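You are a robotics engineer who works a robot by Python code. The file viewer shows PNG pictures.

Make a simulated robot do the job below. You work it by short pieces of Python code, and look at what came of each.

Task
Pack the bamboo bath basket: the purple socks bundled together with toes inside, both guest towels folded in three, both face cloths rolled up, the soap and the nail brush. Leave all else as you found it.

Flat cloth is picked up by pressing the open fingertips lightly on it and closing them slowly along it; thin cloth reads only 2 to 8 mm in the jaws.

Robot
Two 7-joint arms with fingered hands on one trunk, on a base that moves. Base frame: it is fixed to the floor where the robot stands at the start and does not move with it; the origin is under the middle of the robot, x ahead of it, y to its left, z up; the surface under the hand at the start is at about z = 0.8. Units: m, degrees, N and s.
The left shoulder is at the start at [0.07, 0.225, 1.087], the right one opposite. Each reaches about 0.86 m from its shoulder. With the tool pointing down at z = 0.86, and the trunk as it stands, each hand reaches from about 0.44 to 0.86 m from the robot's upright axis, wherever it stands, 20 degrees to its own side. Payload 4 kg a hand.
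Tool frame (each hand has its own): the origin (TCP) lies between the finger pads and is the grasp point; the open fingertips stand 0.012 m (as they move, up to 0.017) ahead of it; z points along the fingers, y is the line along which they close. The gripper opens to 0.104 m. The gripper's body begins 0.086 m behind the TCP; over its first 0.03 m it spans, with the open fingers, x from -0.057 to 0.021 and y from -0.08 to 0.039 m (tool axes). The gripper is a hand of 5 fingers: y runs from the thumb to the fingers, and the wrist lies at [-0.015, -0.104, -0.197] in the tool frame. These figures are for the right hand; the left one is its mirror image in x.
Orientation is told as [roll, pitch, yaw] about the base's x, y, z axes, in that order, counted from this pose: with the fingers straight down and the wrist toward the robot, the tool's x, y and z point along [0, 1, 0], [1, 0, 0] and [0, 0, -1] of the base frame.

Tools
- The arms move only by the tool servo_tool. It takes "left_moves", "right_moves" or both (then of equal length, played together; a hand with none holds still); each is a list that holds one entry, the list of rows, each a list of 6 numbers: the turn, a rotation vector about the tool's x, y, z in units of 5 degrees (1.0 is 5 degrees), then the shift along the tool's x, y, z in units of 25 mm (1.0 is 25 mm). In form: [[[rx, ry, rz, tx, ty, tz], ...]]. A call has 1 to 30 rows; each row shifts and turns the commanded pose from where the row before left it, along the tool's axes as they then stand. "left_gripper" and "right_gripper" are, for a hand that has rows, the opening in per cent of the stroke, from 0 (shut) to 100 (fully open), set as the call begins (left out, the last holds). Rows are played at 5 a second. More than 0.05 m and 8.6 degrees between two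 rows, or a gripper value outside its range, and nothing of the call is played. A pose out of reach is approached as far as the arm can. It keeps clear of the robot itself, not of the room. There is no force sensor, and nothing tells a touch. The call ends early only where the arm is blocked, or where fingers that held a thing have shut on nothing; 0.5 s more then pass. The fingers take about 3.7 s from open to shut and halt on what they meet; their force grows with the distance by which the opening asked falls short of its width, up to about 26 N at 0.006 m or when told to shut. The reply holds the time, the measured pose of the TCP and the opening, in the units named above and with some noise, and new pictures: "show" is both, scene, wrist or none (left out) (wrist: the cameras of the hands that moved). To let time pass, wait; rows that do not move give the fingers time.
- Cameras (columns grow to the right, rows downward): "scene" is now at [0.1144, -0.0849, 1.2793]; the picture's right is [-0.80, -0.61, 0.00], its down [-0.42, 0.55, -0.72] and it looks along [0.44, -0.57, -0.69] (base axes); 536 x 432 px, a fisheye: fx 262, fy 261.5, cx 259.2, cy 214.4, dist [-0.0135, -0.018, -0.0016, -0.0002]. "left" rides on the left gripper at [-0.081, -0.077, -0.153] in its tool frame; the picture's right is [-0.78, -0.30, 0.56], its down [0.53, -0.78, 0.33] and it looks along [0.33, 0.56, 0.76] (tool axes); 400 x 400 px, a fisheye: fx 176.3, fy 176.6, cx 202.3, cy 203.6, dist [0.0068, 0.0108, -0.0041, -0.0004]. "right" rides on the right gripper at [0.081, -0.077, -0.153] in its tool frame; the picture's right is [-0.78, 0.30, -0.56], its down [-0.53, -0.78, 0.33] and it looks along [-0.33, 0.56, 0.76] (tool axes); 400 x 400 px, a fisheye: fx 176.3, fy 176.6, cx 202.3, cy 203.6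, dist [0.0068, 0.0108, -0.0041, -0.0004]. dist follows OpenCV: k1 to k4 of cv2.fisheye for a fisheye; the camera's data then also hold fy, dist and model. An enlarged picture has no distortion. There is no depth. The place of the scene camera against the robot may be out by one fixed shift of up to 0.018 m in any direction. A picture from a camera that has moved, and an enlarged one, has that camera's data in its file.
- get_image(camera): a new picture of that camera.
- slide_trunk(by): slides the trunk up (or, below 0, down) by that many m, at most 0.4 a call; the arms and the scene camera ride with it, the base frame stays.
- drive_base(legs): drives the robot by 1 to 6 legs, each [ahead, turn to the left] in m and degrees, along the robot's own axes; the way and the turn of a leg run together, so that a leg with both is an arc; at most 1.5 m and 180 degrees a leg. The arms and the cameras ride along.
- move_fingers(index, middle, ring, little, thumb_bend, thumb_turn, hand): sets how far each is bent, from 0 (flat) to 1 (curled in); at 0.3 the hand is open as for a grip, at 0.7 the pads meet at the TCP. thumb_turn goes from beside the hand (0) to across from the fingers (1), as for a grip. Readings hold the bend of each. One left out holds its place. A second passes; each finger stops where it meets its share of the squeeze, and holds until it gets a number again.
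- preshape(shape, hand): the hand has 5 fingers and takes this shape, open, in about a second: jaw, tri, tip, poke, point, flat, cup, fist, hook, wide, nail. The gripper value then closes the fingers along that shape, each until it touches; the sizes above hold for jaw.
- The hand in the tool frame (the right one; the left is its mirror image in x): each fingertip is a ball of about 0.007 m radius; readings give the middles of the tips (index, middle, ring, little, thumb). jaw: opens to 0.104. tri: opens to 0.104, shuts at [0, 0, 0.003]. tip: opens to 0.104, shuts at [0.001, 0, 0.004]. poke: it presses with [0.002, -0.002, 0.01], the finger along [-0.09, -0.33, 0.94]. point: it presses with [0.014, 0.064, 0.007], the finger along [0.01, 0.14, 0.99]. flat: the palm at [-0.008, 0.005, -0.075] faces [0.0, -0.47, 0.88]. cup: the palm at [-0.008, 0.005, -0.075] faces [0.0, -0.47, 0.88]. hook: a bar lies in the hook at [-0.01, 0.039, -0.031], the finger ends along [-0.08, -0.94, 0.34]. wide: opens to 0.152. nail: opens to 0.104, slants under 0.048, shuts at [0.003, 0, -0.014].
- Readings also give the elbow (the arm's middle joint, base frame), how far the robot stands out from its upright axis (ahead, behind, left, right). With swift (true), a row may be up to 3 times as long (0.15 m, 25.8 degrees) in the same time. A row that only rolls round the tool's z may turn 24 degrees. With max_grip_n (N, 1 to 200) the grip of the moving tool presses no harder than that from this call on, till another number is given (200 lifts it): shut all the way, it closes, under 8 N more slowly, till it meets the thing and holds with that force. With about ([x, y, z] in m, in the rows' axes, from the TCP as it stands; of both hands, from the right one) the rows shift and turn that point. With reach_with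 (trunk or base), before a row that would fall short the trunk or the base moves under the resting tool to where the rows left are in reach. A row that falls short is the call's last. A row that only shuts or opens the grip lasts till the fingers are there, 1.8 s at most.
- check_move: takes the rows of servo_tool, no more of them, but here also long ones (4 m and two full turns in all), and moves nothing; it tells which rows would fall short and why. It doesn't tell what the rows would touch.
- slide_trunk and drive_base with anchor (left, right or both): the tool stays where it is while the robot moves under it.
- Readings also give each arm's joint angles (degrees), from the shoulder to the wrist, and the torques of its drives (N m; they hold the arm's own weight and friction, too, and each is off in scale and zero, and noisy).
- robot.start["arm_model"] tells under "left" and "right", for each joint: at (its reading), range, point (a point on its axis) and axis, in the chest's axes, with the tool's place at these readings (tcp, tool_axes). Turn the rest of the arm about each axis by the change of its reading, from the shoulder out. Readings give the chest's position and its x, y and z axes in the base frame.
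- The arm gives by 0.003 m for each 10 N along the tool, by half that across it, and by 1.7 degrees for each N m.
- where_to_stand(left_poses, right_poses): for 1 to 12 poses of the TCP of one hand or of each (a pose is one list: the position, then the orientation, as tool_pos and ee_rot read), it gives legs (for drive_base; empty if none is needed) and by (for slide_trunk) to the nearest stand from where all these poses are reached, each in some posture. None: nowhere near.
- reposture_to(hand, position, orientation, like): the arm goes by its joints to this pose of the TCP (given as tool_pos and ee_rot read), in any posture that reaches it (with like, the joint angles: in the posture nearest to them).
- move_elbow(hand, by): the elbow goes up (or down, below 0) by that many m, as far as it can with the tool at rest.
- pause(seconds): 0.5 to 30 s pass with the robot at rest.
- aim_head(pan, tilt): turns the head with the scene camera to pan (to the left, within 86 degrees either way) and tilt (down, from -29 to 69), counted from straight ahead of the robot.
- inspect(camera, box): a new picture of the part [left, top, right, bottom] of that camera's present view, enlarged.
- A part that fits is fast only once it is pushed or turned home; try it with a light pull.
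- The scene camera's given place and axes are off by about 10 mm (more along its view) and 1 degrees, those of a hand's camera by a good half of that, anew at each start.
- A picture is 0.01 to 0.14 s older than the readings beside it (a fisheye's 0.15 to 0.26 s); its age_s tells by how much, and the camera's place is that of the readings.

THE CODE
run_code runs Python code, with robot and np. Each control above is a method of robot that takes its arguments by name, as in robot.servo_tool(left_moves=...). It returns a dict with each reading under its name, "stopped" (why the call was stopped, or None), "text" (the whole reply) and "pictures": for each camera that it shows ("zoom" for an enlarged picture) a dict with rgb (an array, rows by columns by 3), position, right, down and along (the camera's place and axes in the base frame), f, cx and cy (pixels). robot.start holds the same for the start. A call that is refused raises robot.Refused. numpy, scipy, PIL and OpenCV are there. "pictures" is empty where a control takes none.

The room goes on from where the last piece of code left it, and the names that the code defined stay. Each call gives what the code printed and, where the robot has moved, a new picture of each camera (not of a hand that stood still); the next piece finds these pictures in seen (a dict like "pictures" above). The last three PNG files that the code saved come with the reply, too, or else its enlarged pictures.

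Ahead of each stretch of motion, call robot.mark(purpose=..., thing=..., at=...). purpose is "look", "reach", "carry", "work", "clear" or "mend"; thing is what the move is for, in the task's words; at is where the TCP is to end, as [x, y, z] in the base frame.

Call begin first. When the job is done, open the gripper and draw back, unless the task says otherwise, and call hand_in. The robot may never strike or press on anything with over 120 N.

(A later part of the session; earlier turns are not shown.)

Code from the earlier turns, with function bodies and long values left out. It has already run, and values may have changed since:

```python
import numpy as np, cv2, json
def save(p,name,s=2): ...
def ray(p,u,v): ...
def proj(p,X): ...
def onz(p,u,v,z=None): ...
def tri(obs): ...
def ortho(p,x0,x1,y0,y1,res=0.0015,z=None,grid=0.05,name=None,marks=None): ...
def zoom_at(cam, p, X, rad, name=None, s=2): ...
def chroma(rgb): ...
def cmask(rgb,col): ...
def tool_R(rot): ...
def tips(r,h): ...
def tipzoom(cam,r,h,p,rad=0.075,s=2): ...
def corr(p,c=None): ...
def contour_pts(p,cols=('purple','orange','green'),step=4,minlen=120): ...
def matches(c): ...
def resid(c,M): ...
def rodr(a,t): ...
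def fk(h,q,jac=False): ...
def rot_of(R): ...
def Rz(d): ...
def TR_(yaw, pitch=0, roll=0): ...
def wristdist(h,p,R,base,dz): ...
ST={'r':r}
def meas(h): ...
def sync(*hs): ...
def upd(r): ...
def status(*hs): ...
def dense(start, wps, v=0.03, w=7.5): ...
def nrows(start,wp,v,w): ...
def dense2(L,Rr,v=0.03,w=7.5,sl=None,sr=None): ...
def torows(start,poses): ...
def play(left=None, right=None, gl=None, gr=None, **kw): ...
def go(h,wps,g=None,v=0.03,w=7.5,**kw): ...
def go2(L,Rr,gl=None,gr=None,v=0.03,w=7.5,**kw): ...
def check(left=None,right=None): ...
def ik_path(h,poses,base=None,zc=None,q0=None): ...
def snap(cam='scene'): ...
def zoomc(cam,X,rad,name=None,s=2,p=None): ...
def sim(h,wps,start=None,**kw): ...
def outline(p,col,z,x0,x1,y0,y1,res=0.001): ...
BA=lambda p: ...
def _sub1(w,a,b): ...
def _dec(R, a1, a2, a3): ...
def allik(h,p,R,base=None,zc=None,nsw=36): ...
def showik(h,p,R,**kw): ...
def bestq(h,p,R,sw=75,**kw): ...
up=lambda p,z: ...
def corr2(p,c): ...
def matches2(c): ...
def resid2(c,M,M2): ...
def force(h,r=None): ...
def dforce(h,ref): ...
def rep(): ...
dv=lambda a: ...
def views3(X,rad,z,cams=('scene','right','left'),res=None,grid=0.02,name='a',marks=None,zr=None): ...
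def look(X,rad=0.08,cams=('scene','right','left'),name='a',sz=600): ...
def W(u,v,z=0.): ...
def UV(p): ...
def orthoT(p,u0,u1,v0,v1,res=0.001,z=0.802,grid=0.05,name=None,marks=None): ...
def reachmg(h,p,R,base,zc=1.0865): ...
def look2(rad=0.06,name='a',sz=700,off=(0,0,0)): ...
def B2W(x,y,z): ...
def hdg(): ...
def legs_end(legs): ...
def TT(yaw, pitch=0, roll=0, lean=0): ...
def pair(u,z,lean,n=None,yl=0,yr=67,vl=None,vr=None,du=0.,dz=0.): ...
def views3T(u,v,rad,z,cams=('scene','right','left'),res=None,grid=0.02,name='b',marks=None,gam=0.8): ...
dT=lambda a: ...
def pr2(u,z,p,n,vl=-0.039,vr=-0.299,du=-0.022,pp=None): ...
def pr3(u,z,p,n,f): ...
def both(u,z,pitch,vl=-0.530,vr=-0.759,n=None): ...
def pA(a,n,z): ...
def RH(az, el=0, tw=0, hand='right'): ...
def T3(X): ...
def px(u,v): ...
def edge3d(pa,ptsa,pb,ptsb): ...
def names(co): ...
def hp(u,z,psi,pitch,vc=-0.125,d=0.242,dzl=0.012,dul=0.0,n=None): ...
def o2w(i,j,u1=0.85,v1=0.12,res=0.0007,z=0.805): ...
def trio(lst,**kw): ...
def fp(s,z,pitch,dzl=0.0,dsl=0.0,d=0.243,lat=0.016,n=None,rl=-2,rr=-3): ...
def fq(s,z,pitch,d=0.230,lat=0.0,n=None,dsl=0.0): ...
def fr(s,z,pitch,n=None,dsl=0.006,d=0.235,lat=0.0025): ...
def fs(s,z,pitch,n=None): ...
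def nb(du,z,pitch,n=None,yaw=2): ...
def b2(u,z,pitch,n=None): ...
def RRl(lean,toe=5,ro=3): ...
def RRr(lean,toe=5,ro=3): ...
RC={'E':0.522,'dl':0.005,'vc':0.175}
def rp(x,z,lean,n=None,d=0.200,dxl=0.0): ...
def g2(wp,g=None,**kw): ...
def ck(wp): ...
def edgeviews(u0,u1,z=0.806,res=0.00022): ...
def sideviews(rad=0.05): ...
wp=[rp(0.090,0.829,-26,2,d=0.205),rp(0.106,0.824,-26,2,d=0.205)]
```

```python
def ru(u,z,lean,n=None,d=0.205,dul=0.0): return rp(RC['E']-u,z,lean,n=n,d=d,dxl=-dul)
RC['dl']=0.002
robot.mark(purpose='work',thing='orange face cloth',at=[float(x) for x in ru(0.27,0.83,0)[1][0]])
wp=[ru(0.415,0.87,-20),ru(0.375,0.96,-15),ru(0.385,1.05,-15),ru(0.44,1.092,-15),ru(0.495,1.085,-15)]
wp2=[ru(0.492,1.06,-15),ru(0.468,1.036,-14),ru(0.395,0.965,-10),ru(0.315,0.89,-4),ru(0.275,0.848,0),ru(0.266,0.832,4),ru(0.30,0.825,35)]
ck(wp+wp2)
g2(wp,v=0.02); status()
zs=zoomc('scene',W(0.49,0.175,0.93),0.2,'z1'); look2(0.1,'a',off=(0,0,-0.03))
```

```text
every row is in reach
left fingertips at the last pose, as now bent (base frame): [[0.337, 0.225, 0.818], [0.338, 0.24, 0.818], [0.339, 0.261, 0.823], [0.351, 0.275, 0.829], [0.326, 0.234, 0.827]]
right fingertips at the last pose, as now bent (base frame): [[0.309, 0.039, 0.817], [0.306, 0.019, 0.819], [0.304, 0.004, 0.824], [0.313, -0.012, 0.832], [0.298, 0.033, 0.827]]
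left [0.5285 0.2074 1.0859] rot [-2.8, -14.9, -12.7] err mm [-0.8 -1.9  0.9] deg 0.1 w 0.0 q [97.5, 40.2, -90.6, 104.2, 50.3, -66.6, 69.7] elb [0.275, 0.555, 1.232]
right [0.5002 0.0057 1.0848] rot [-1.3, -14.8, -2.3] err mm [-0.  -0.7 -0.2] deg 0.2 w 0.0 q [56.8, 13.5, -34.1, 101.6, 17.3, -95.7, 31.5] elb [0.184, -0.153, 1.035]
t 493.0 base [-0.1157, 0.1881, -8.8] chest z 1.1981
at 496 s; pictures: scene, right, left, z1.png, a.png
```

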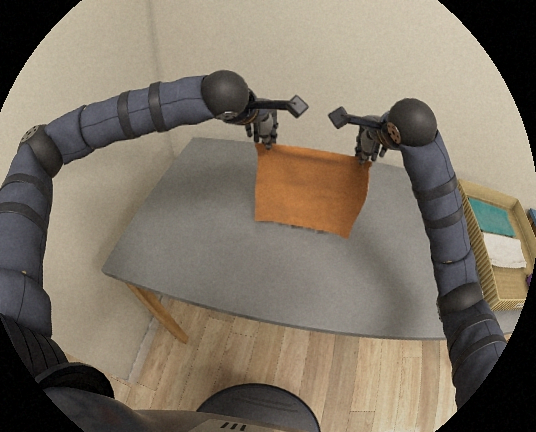

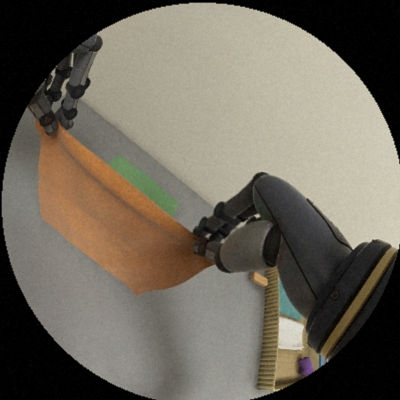

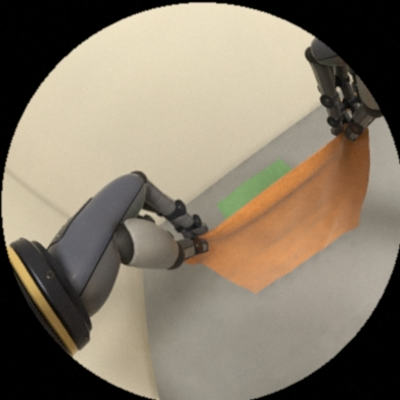

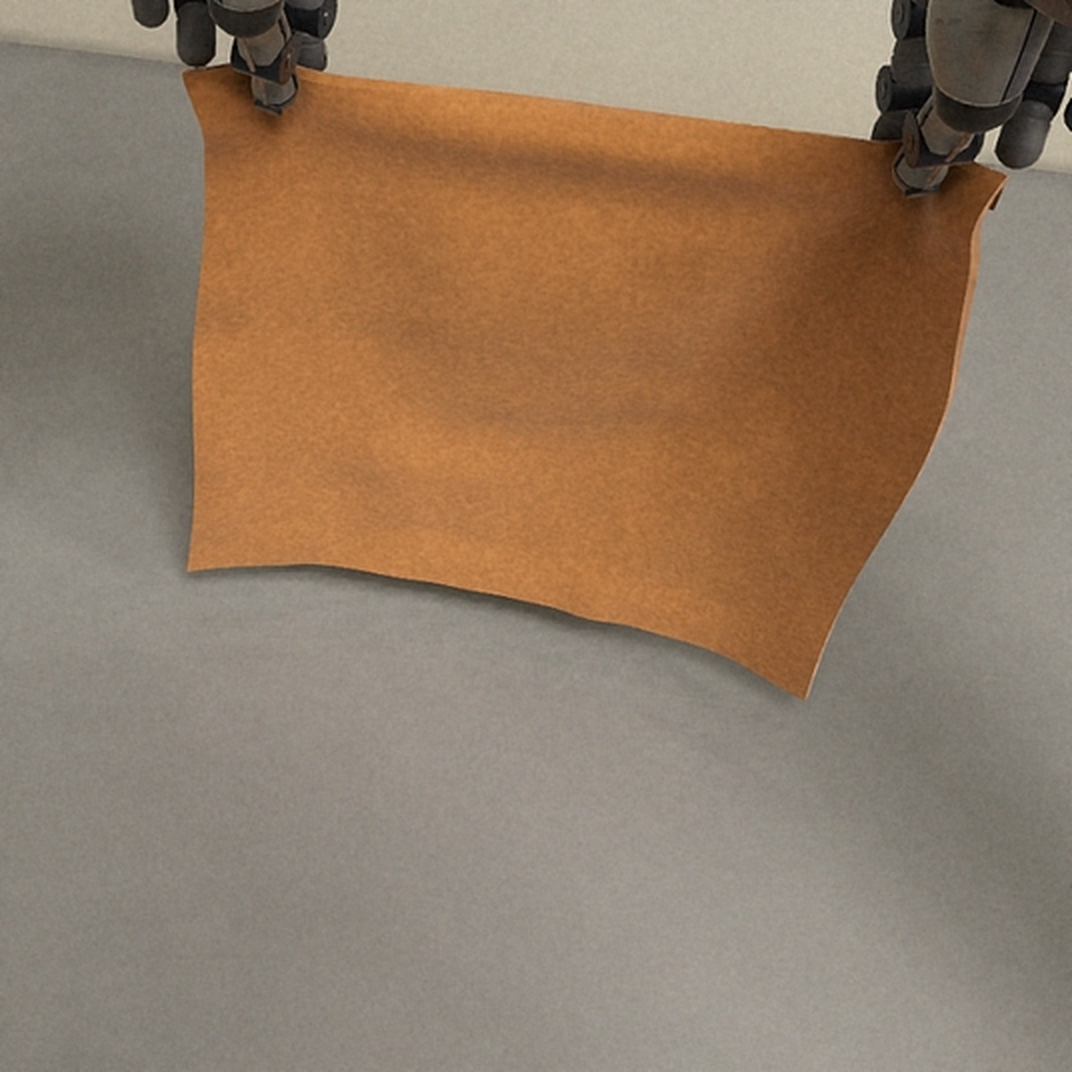

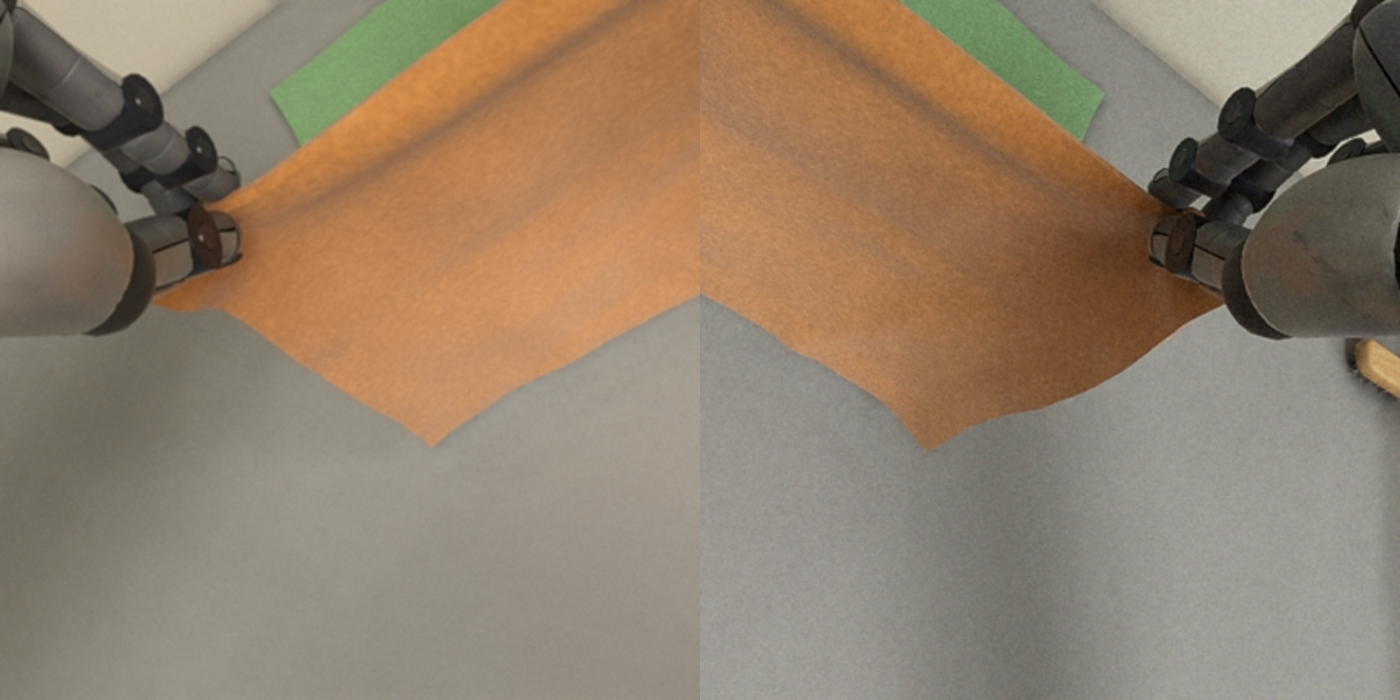

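```python
pl=snap('left'); pr=snap('right')
X1,e=tri([(zs,*px(188,571)),(pl,257,293),(pr,41,217)]); print(T3(X1),e)
X2,e=tri([(zs,*px(807,697)),(pr,137,293),(pl,359,226)]); print(T3(X2),e)
X1,e=tri([(pl,257,293),(pr,41,217)]); print(T3(X1),e)
X2,e=tri([(pr,137,293),(pl,359,226)]); print(T3(X2),e)
for z in (0.81,0.82,0.83): print(z,T3(onz(pr,137,293,z)),T3(onz(pr,85,250,z)),T3(onz(pl,257,293,z)))
```

```text
[0.4901 0.3079 0.8305] [array([0.3, 1.2]), array([0.7, 0.2]), array([-0. , -1.3])]
[0.4788 0.0429 0.8341] [array([ 2.7, -1.1]), array([ 0.4, -0.4]), array([-0.3,  1.5])]
[0.4982 0.3172 0.8018] [array([0. , 0.7]), array([ 0.7, -0.3])]
[0.4744 0.0483 0.8522] [array([ 0.4, -0.7]), array([0.4, 0.6])]
0.81 [0.4842 0.0369 0.81  ] [0.5026 0.1863 0.81  ] [0.4975 0.3144 0.81  ]
0.82 [0.4815 0.0396 0.82  ] [0.4994 0.1853 0.82  ] [0.4945 0.3119 0.82  ]
0.83 [0.4787 0.0423 0.83  ] [0.4962 0.1844 0.83  ] [0.4915 0.3094 0.83  ]
at 496 s; pictures: none, as the robot has not moved
```

```python
wp=[ru(0.528,1.076,-15),ru(0.498,1.052,-15),ru(0.452,1.028,-14),ru(0.383,0.957,-10),ru(0.313,0.887,-3),ru(0.282,0.85,3),ru(0.275,0.833,8)]
g2(wp,v=0.016); status()
zs=zoomc('scene',W(0.38,0.175,0.81),0.19,'z1'); look2(0.08,'a')
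```

```text
left [0.3098 0.2371 0.8338] rot [-4.7, 7.8, -12.6] err mm [-1.5 -1.3  0.8] deg 0.2 w 0.0 q [73.4, 45.6, -105.4, 127.0, 33.4, -70.5, 93.2] elb [0.25, 0.583, 1.124]
right [0.2807 0.0345 0.8327] rot [0.8, 7.9, -2.5] err mm [-1.5 -1.  -0.3] deg 0.1 w 0.0 q [18.4, 24.2, -43.0, 124.8, 12.3, -97.3, 44.7] elb [0.008, -0.184, 0.913]
t 502.8 base [-0.1157, 0.1881, -8.8] chest z 1.1992
at 503 s; pictures: scene, right, left, z1.png, a.png
```

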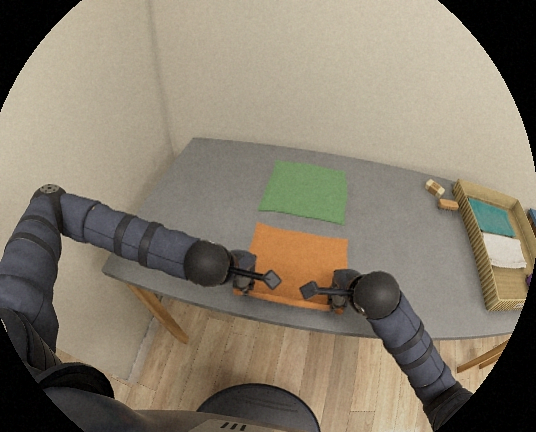

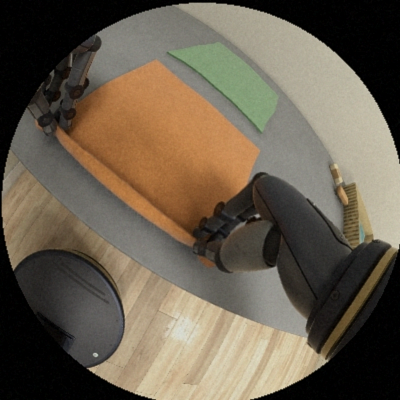

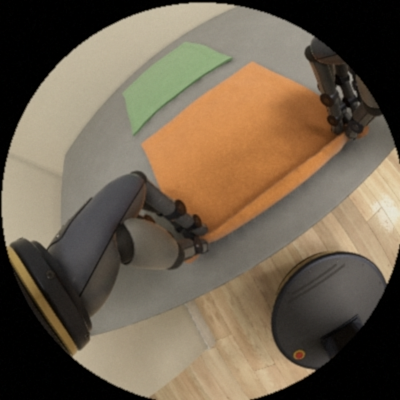

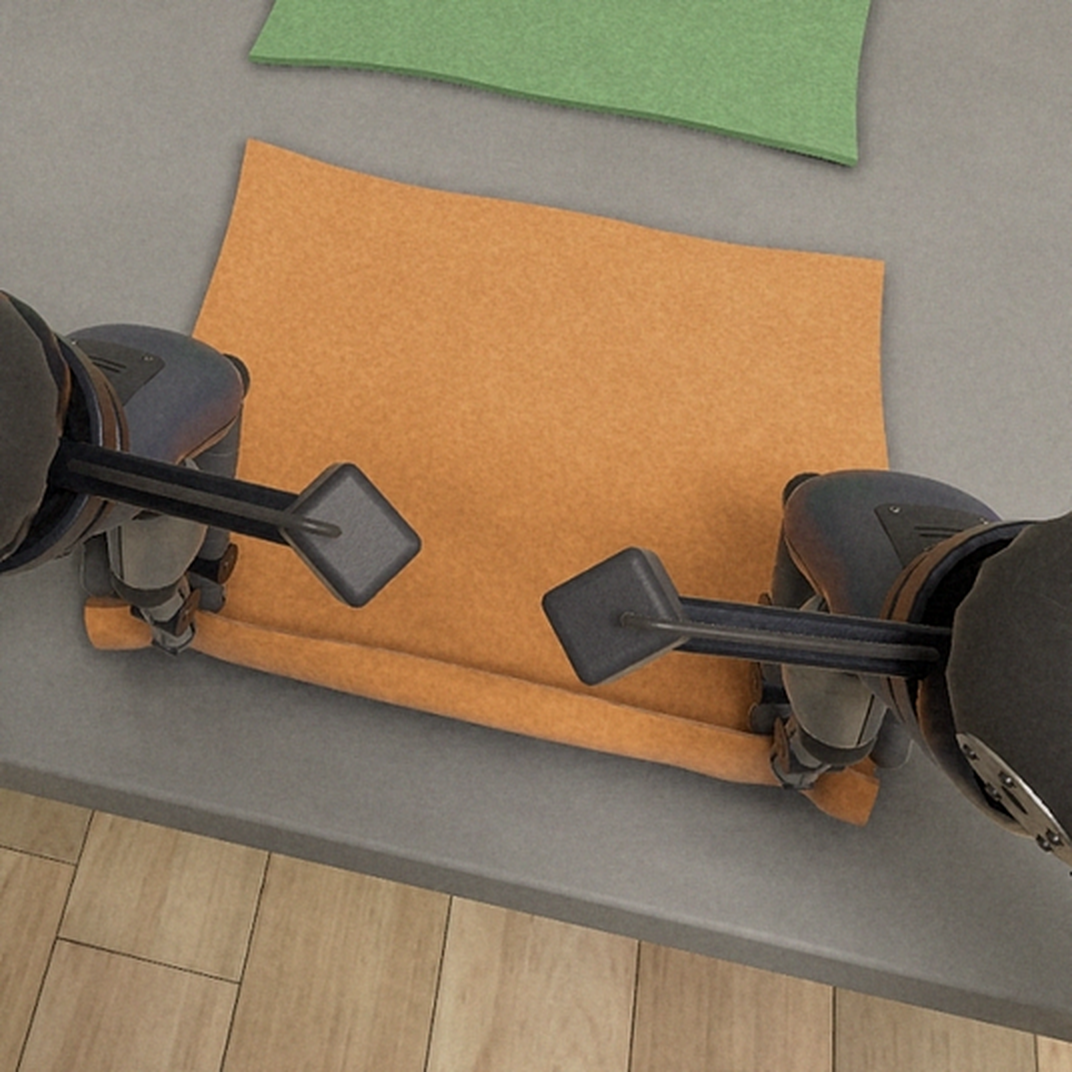

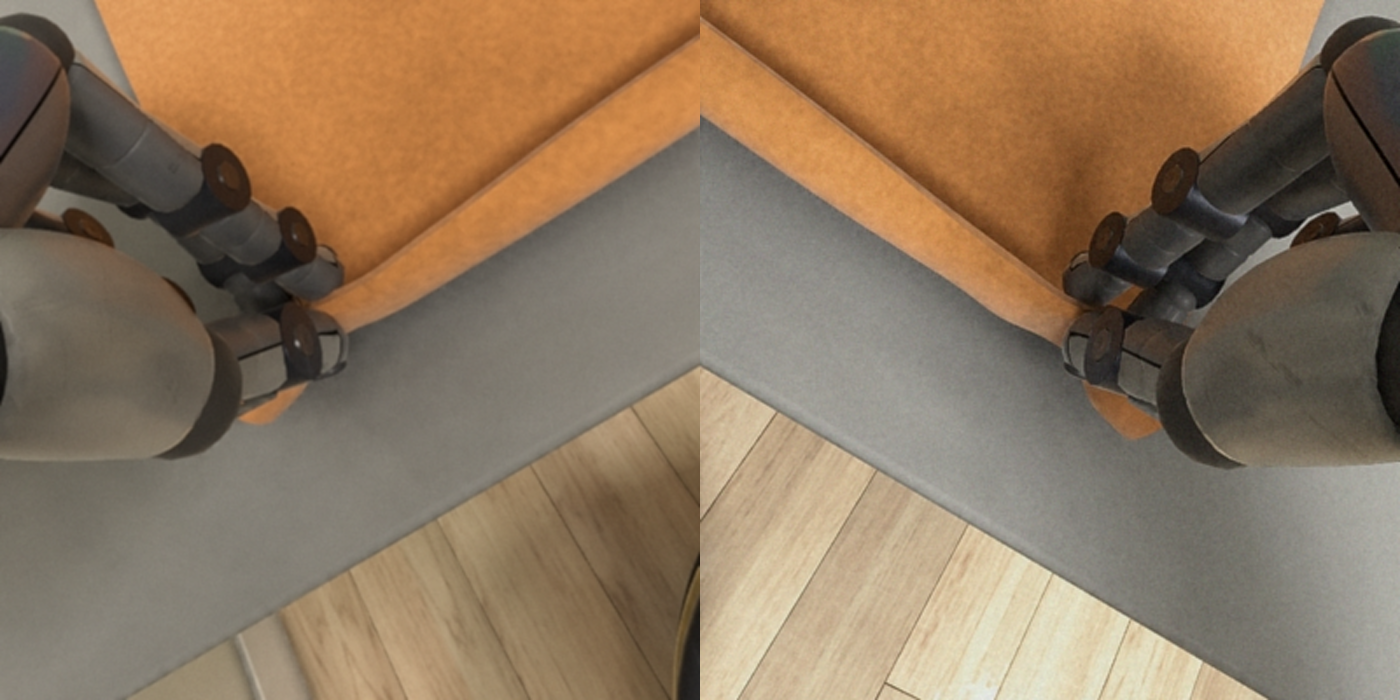

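```python
wp=[ru(0.286,0.830,18,2),ru(0.296,0.8225,24,3)]
g2(wp); status()
zs=zoomc('scene',W(0.30,0.175,0.81),0.16,'z1'); look2(0.07,'a')
for h in ('left','right'): print(h,[[float(x) for x in T3(t)] for t in np.array(tips(ST['r'],h))[[0,1,2,4]]])
```

```text
left [0.331  0.2335 0.8235] rot [-6.3, 23.9, -13.1] err mm [-1.1 -2.1  1. ] deg 0.1 w 0.0 q [76.3, 41.9, -102.4, 111.9, 60.2, -65.2, 76.6] elb [0.264, 0.565, 1.134]
right [0.3022 0.0319 0.8224] rot [2.3, 23.8, -2.3] err mm [-0.8 -0.8 -0.1] deg 0.2 w 0.0 q [26.2, 18.4, -38.4, 109.5, 26.2, -105.0, 39.6] elb [0.056, -0.161, 0.922]
t 504.2 base [-0.1157, 0.1881, -8.8] chest z 1.1992
left [[0.3004, 0.2667, 0.8175], [0.2993, 0.281, 0.8167], [0.2976, 0.3033, 0.8212], [0.2872, 0.2744, 0.8238]]
right [[0.2977, 0.079, 0.8155], [0.297, 0.0604, 0.8175], [0.2966, 0.044, 0.8217], [0.2861, 0.0722, 0.8218]]
at 504 s; pictures: scene, right, left, z1.png, a.png
```

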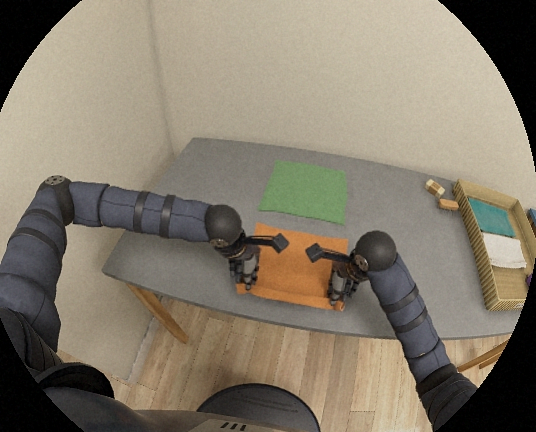

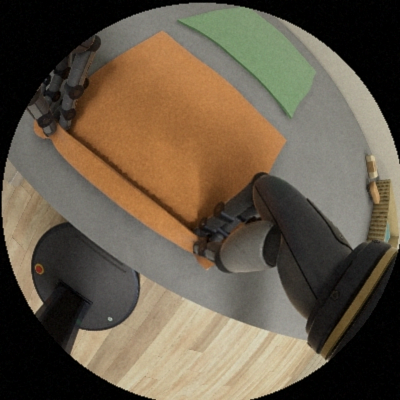

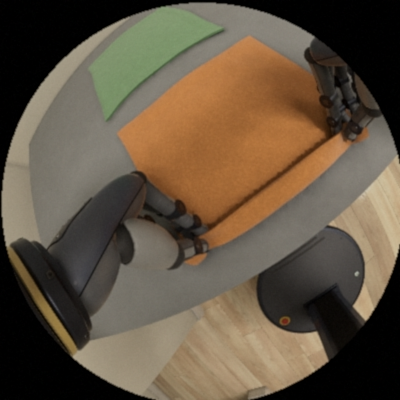

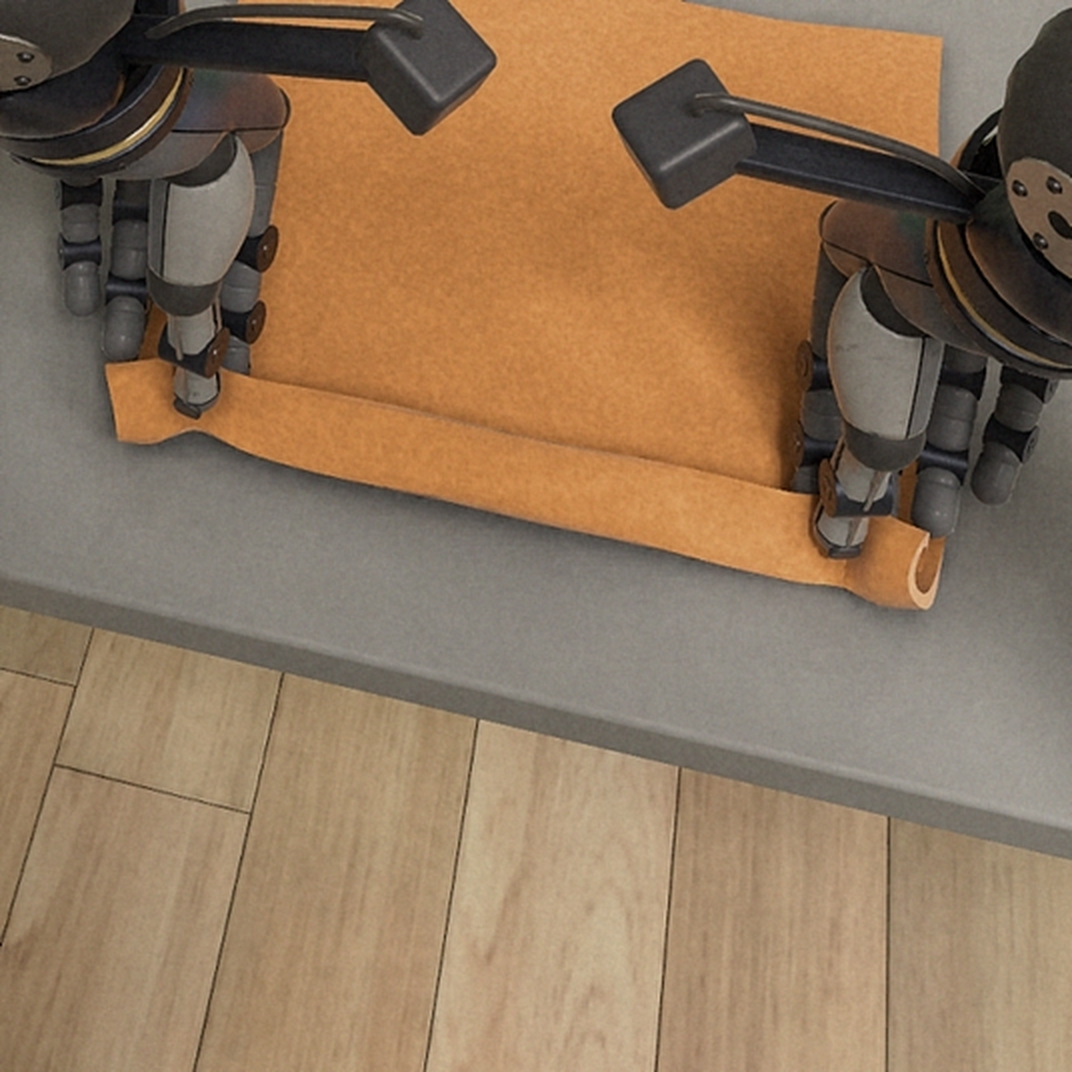

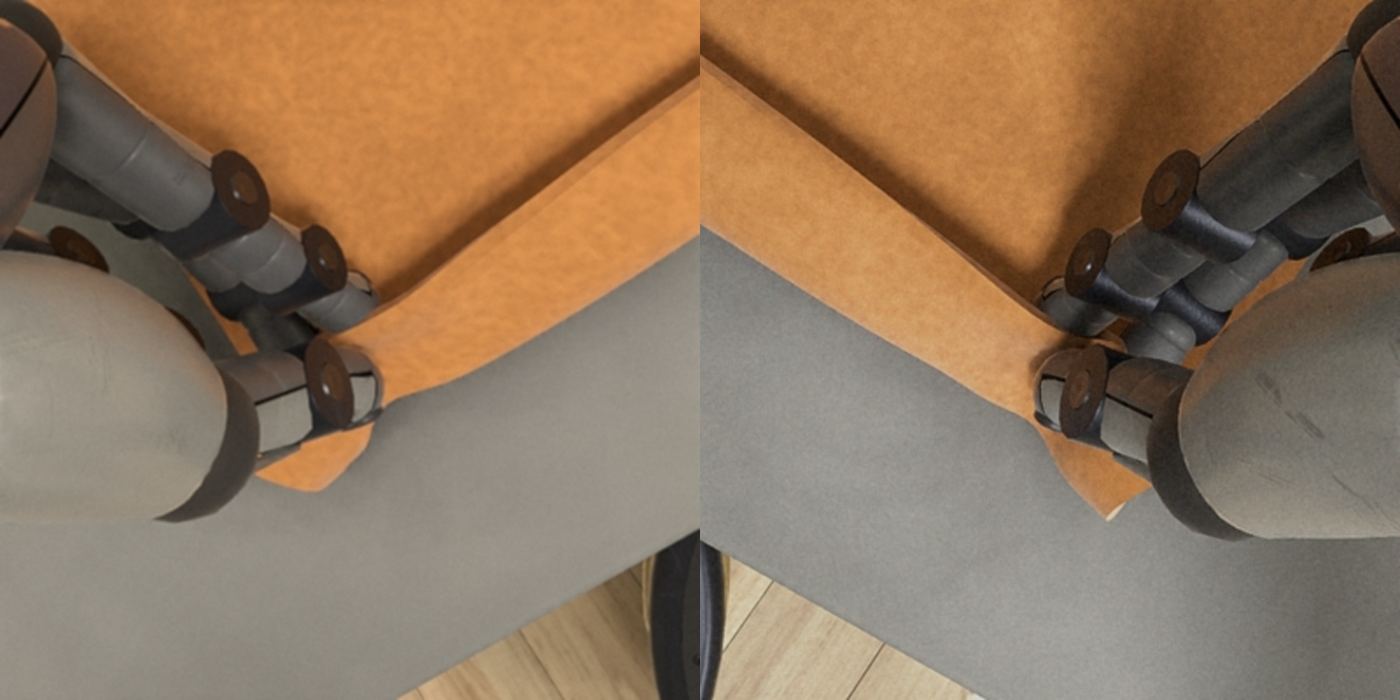

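```python
g2([ru(0.309,0.8225,24,2)])
g2([ru(0.309,0.8205,12,2),ru(0.310,0.8188,0,3)],g=0.017); status()
zs=zoomc('scene',W(0.30,0.175,0.81),0.16,'z1'); look2(0.07,'a')
for h in ('left','right'): print(h,[[float(x) for x in T3(t)] for t in np.array(tips(ST['r'],h))[[0,1,2,4]]])
orthoT(snap('scene'),0.22,0.54,0.01,0.35,res=0.0004,z=0.808,grid=0.02,name='o1')
```

```text
left [0.3449 0.2326 0.82  ] rot [-3.8, 0.1, -12.5] err mm [-1.1 -1.2  1.2] deg 0.2 w 0.0183 q [70.8, 44.3, -106.2, 122.8, 22.4, -68.7, 95.1] elb [0.249, 0.578, 1.112]
right [0.316  0.0297 0.8193] rot [0.2, 0.1, -2.7] err mm [-0.9 -1.2  0.5] deg 0.2 w 0.0172 q [17.2, 24.7, -43.9, 120.7, 5.4, -86.9, 44.3] elb [0.002, -0.185, 0.912]
t 506.6 base [-0.1157, 0.1881, -8.8] chest z 1.1994
left [[0.3262, 0.2689, 0.8161], [0.328, 0.2853, 0.8161], [0.3299, 0.3026, 0.8186], [0.2957, 0.2773, 0.8174]]
right [[0.3251, 0.0779, 0.8146], [0.3261, 0.0616, 0.8161], [0.3281, 0.0447, 0.8191], [0.2912, 0.0703, 0.816]]
at 507 s; pictures: scene, right, left, z1.png, a.png, o1.png
```

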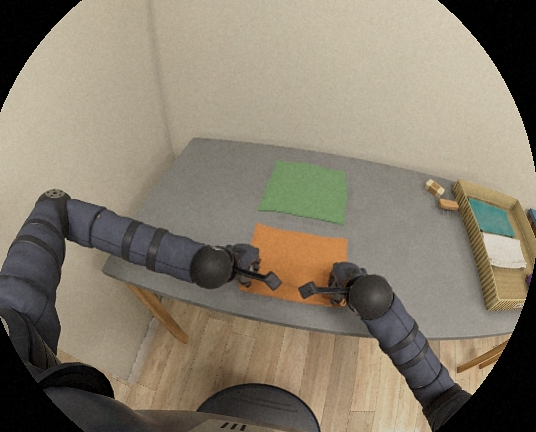

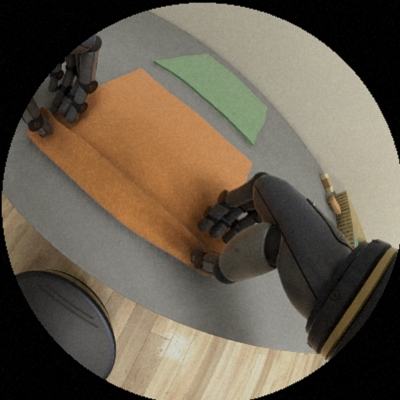

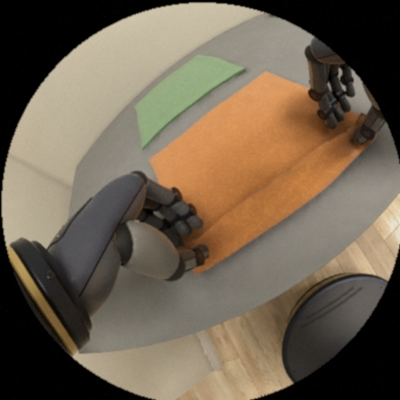

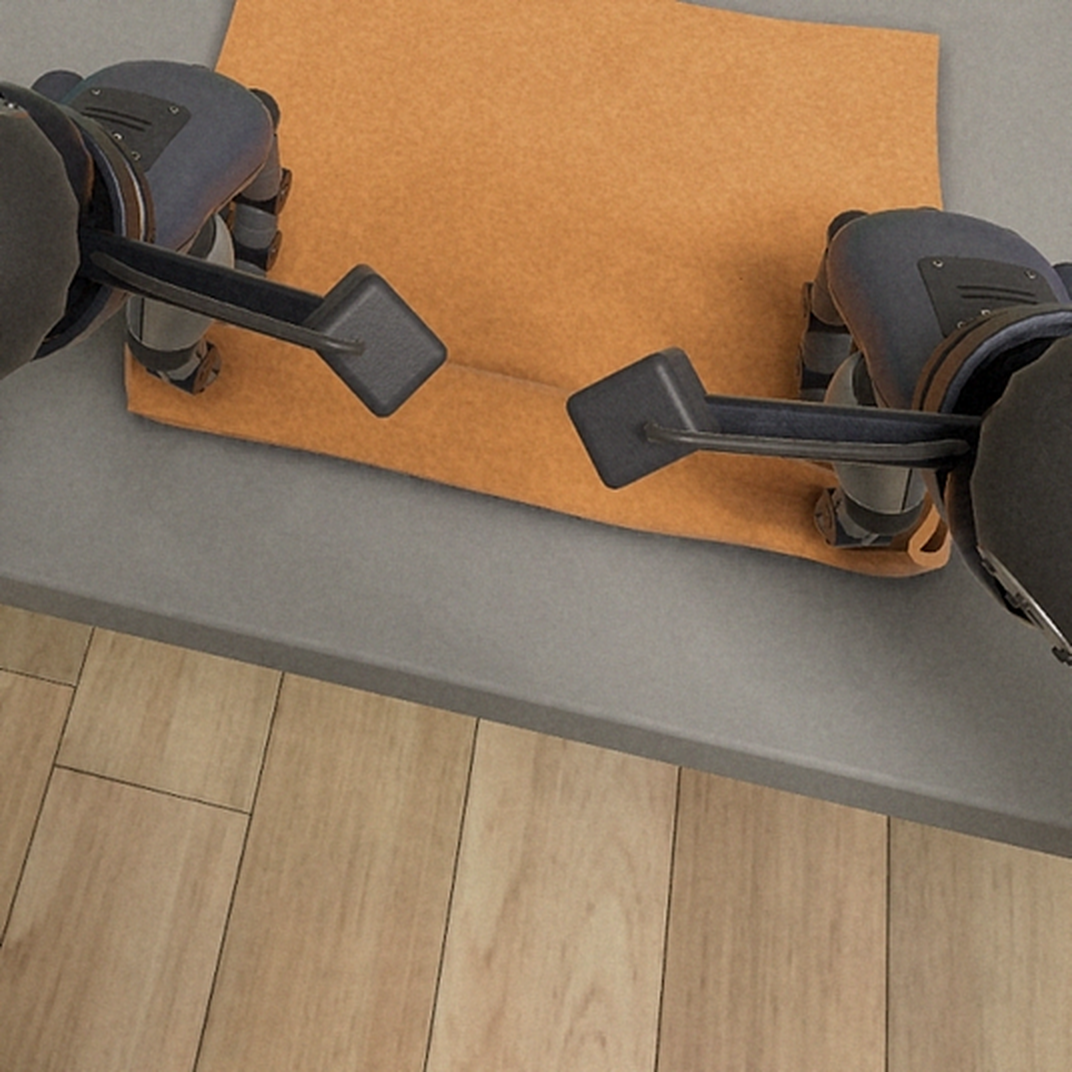

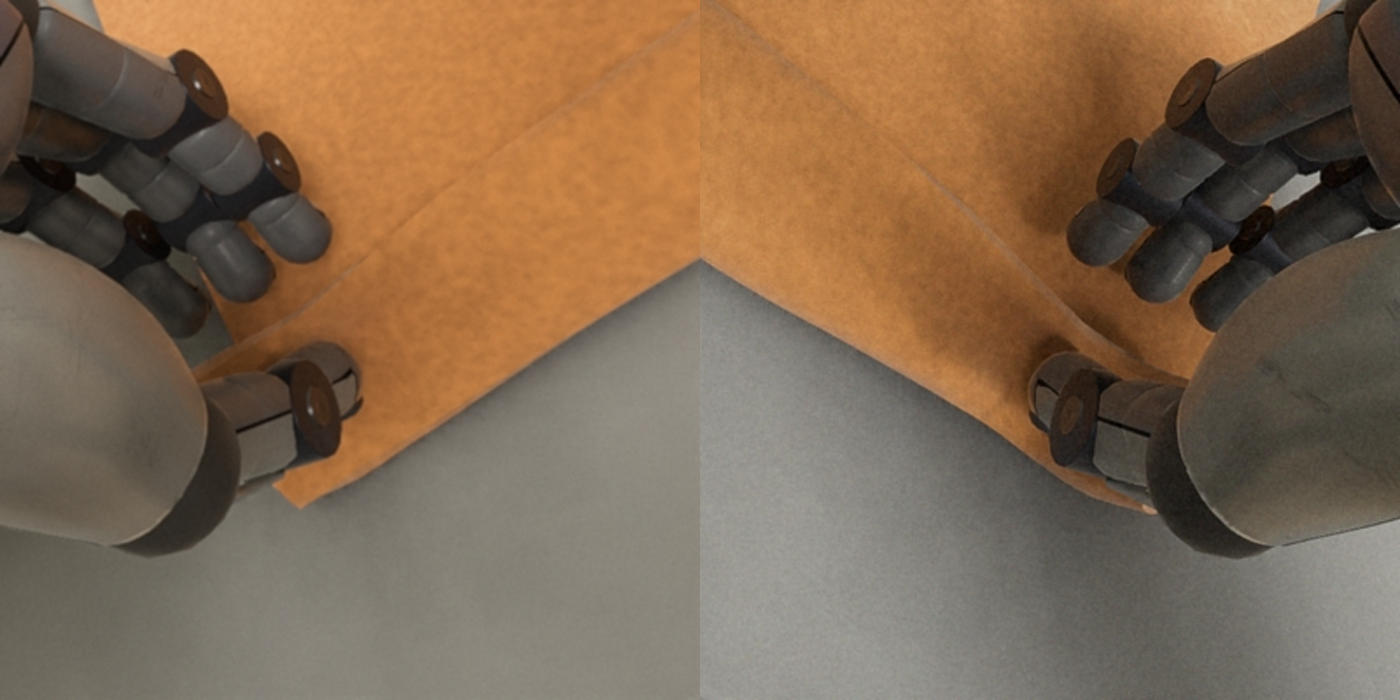

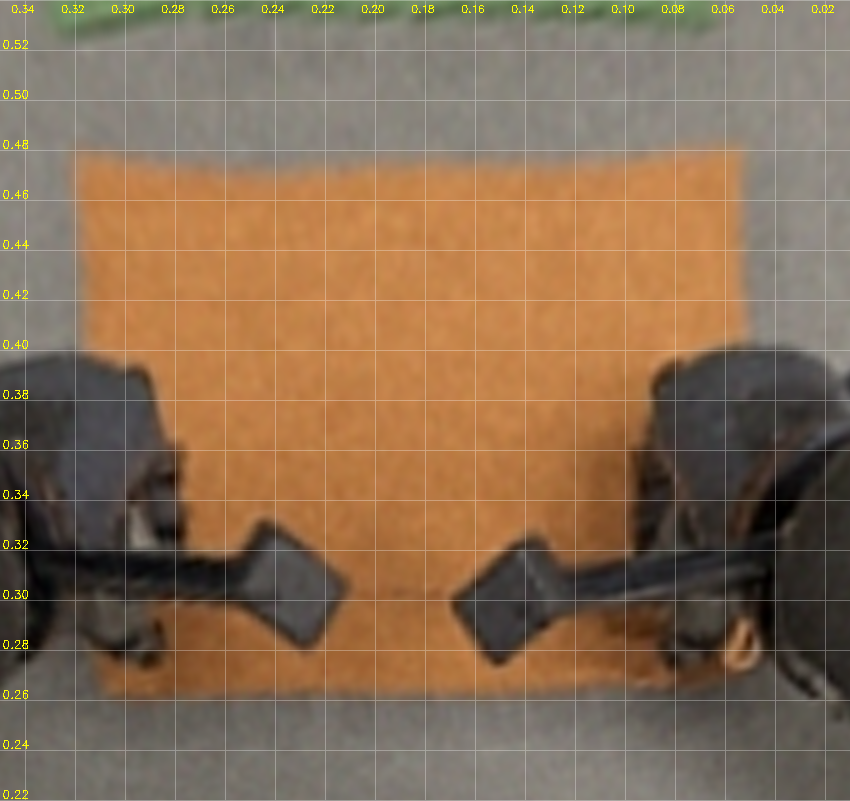

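```python
edgeviews(0.25,0.36,z=0.812)
```

```text
left [[np.float64(0.3262), np.float64(0.2689), np.float64(0.8161)], [np.float64(0.328), np.float64(0.2853), np.float64(0.8161)], [np.float64(0.3299), np.float64(0.3026), np.float64(0.8186)], [np.float64(0.2957), np.float64(0.2773), np.float64(0.8174)]]
right [[np.float64(0.3251), np.float64(0.0779), np.float64(0.8146)], [np.float64(0.3261), np.float64(0.0616), np.float64(0.8161)], [np.float64(0.3281), np.float64(0.0447), np.float64(0.8191)], [np.float64(0.2912), np.float64(0.0703), np.float64(0.816)]]
at 507 s; pictures: o_left.png, o_right.png
```

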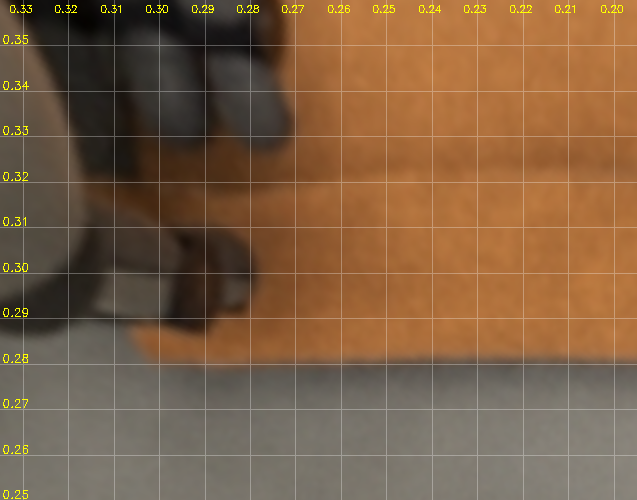

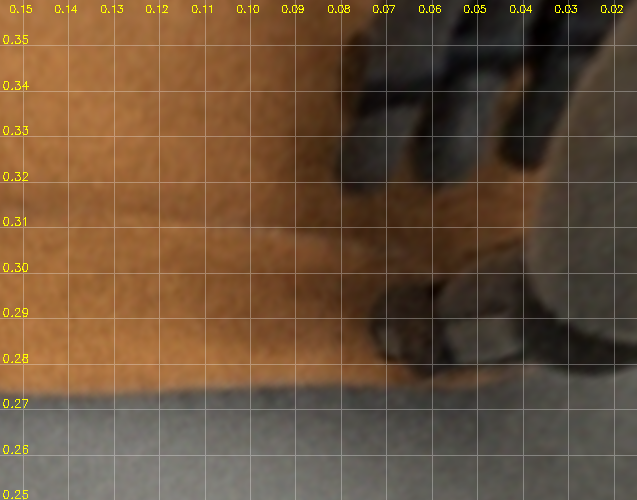

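```python
robot.mark(purpose='work',thing='orange face cloth',at=[float(x) for x in ru(0.33,0.825,35)[1][0]])
ref={h:force(h)[1] for h in ('left','right')}
D=0.198
g2([ru(0.306,0.833,5,2,d=0.202),ru(0.286,0.831,0,2,d=D),ru(0.285,0.8135,-12,3,d=D)],g=0.026); rep()
look2(0.06,'a'); zoomc('scene',W(0.30,0.175,0.81),0.16,'z1')
```

```text
left z 0.8166 err [-1.9 -1.4  3.1] F [ 3.8 -3.2  1.8] tipz [0.8101 0.8089 0.8029] w 0.0265 [-2.8, -12.0, -12.7]
right z 0.8167 err [-1.3 -0.7  3.2] F [ 2.6 -0.5  3.1] tipz [0.8096 0.8109 0.8021] w 0.0254 [-0.9, -12.1, -2.5]
at 509 s; pictures: scene, right, left, a.png, z1.png
```

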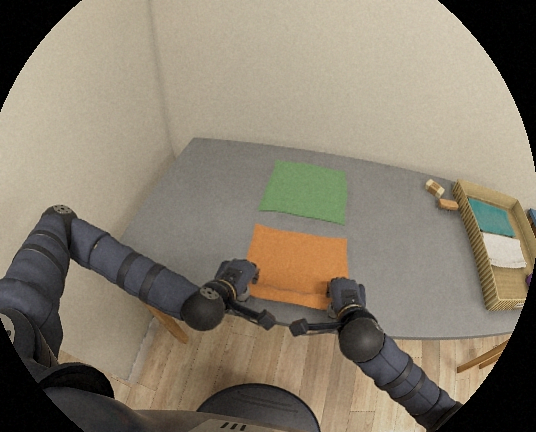

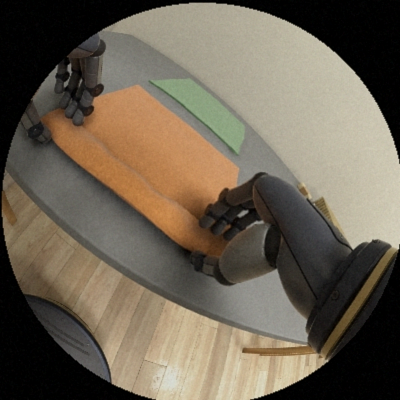

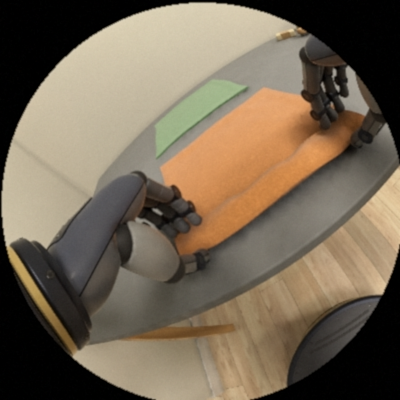

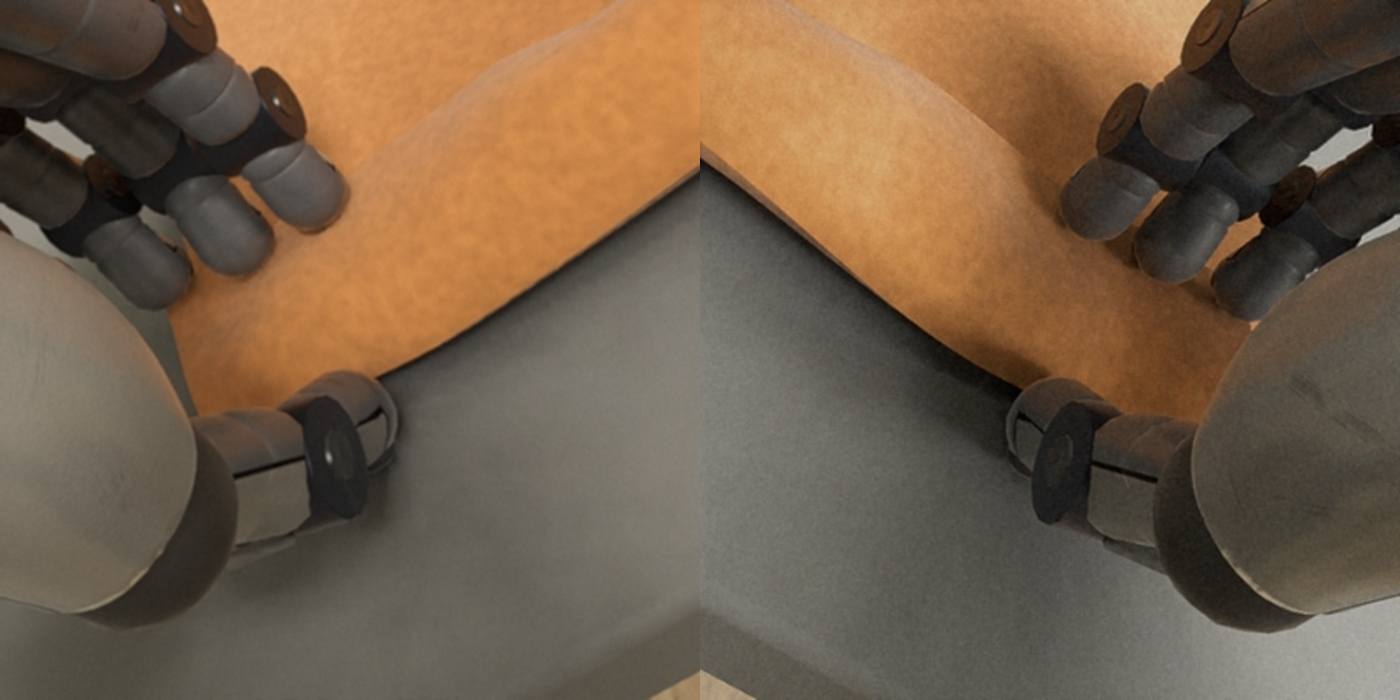

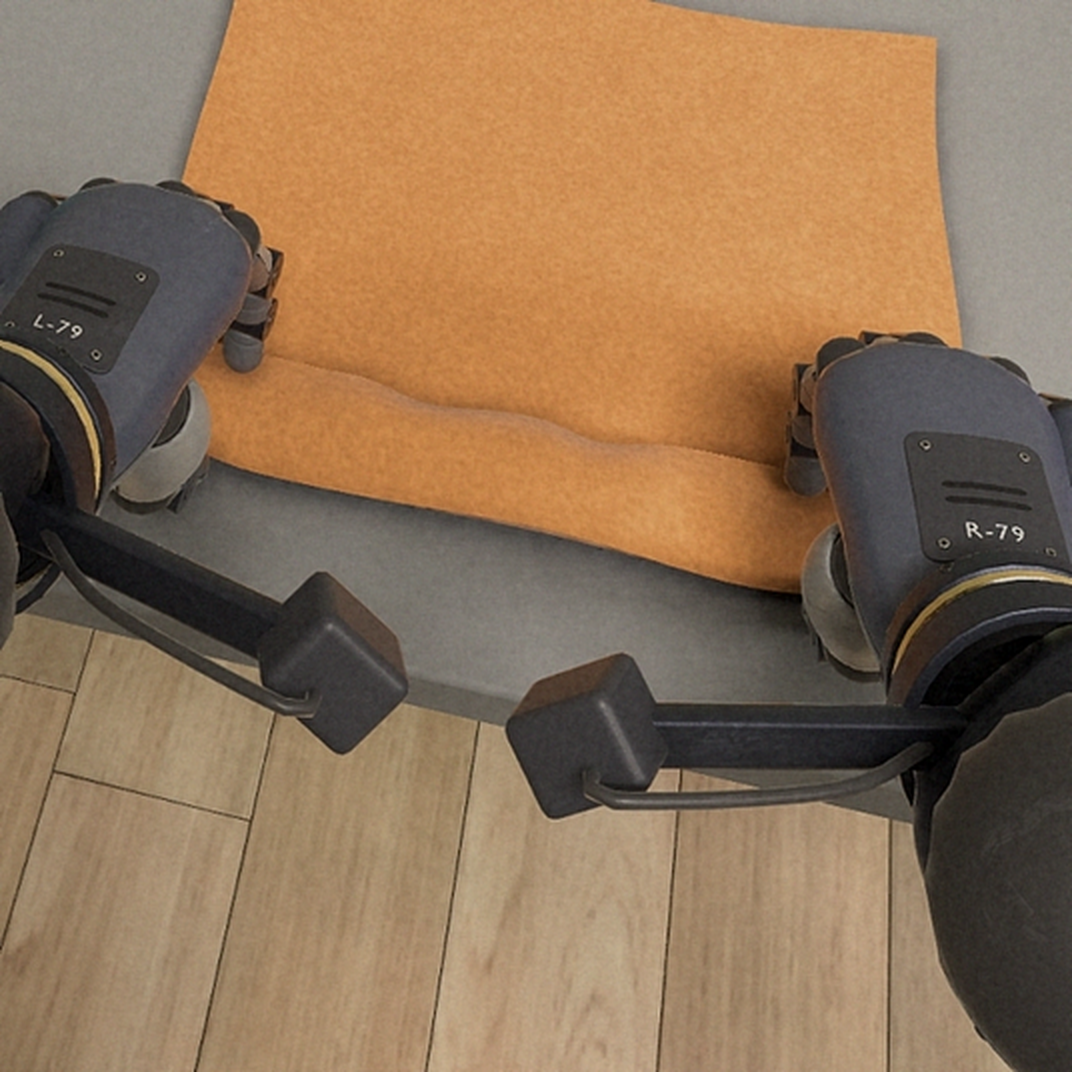

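```python
g2([ru(0.296,0.8142,-8,7,d=D)],g=0.0); rep()
g2([ru(0.299,0.826,2,2,d=D),ru(0.310,0.834,16,2,d=D+0.002),ru(0.324,0.832,30,2,d=D+0.003),ru(0.333,0.8255,38,2,d=D+0.003)]); status()
look2(0.07,'a'); zoomc('scene',W(0.33,0.175,0.81),0.16,'z1')
```

```text
left z 0.8176 err [-1.6 -2.7  3.4] F [ 1.9 -3.   1.9] tipz [0.8081 0.8075 0.8059] w 0.0 [-3.4, -8.4, -12.9]
right z 0.8173 err [-0.9 -0.6  3.1] F [ 0.6 -0.1  3.7] tipz [0.8061 0.8079 0.8044] w 0.0 [-0.9, -8.6, -2.2]
left [0.3686 0.2276 0.8255] rot [-8.1, 37.5, -14.0] err mm [ 0.1 -1.2  0. ] deg 0.4 w 0.0 q [78.8, 34.5, -101.9, 91.5, 84.1, -67.2, 57.6] elb [0.285, 0.526, 1.14]
right [0.3394 0.0288 0.8251] rot [3.7, 37.6, -1.3] err mm [-0.5 -1.  -0.4] deg 0.3 w 0.0 q [37.3, 13.3, -37.8, 88.8, 36.4, -109.4, 35.0] elb [0.115, -0.14, 0.951]
t 513.5 base [-0.1157, 0.1881, -8.8] chest z 1.199
at 514 s; pictures: scene, right, left, a.png, z1.png
```

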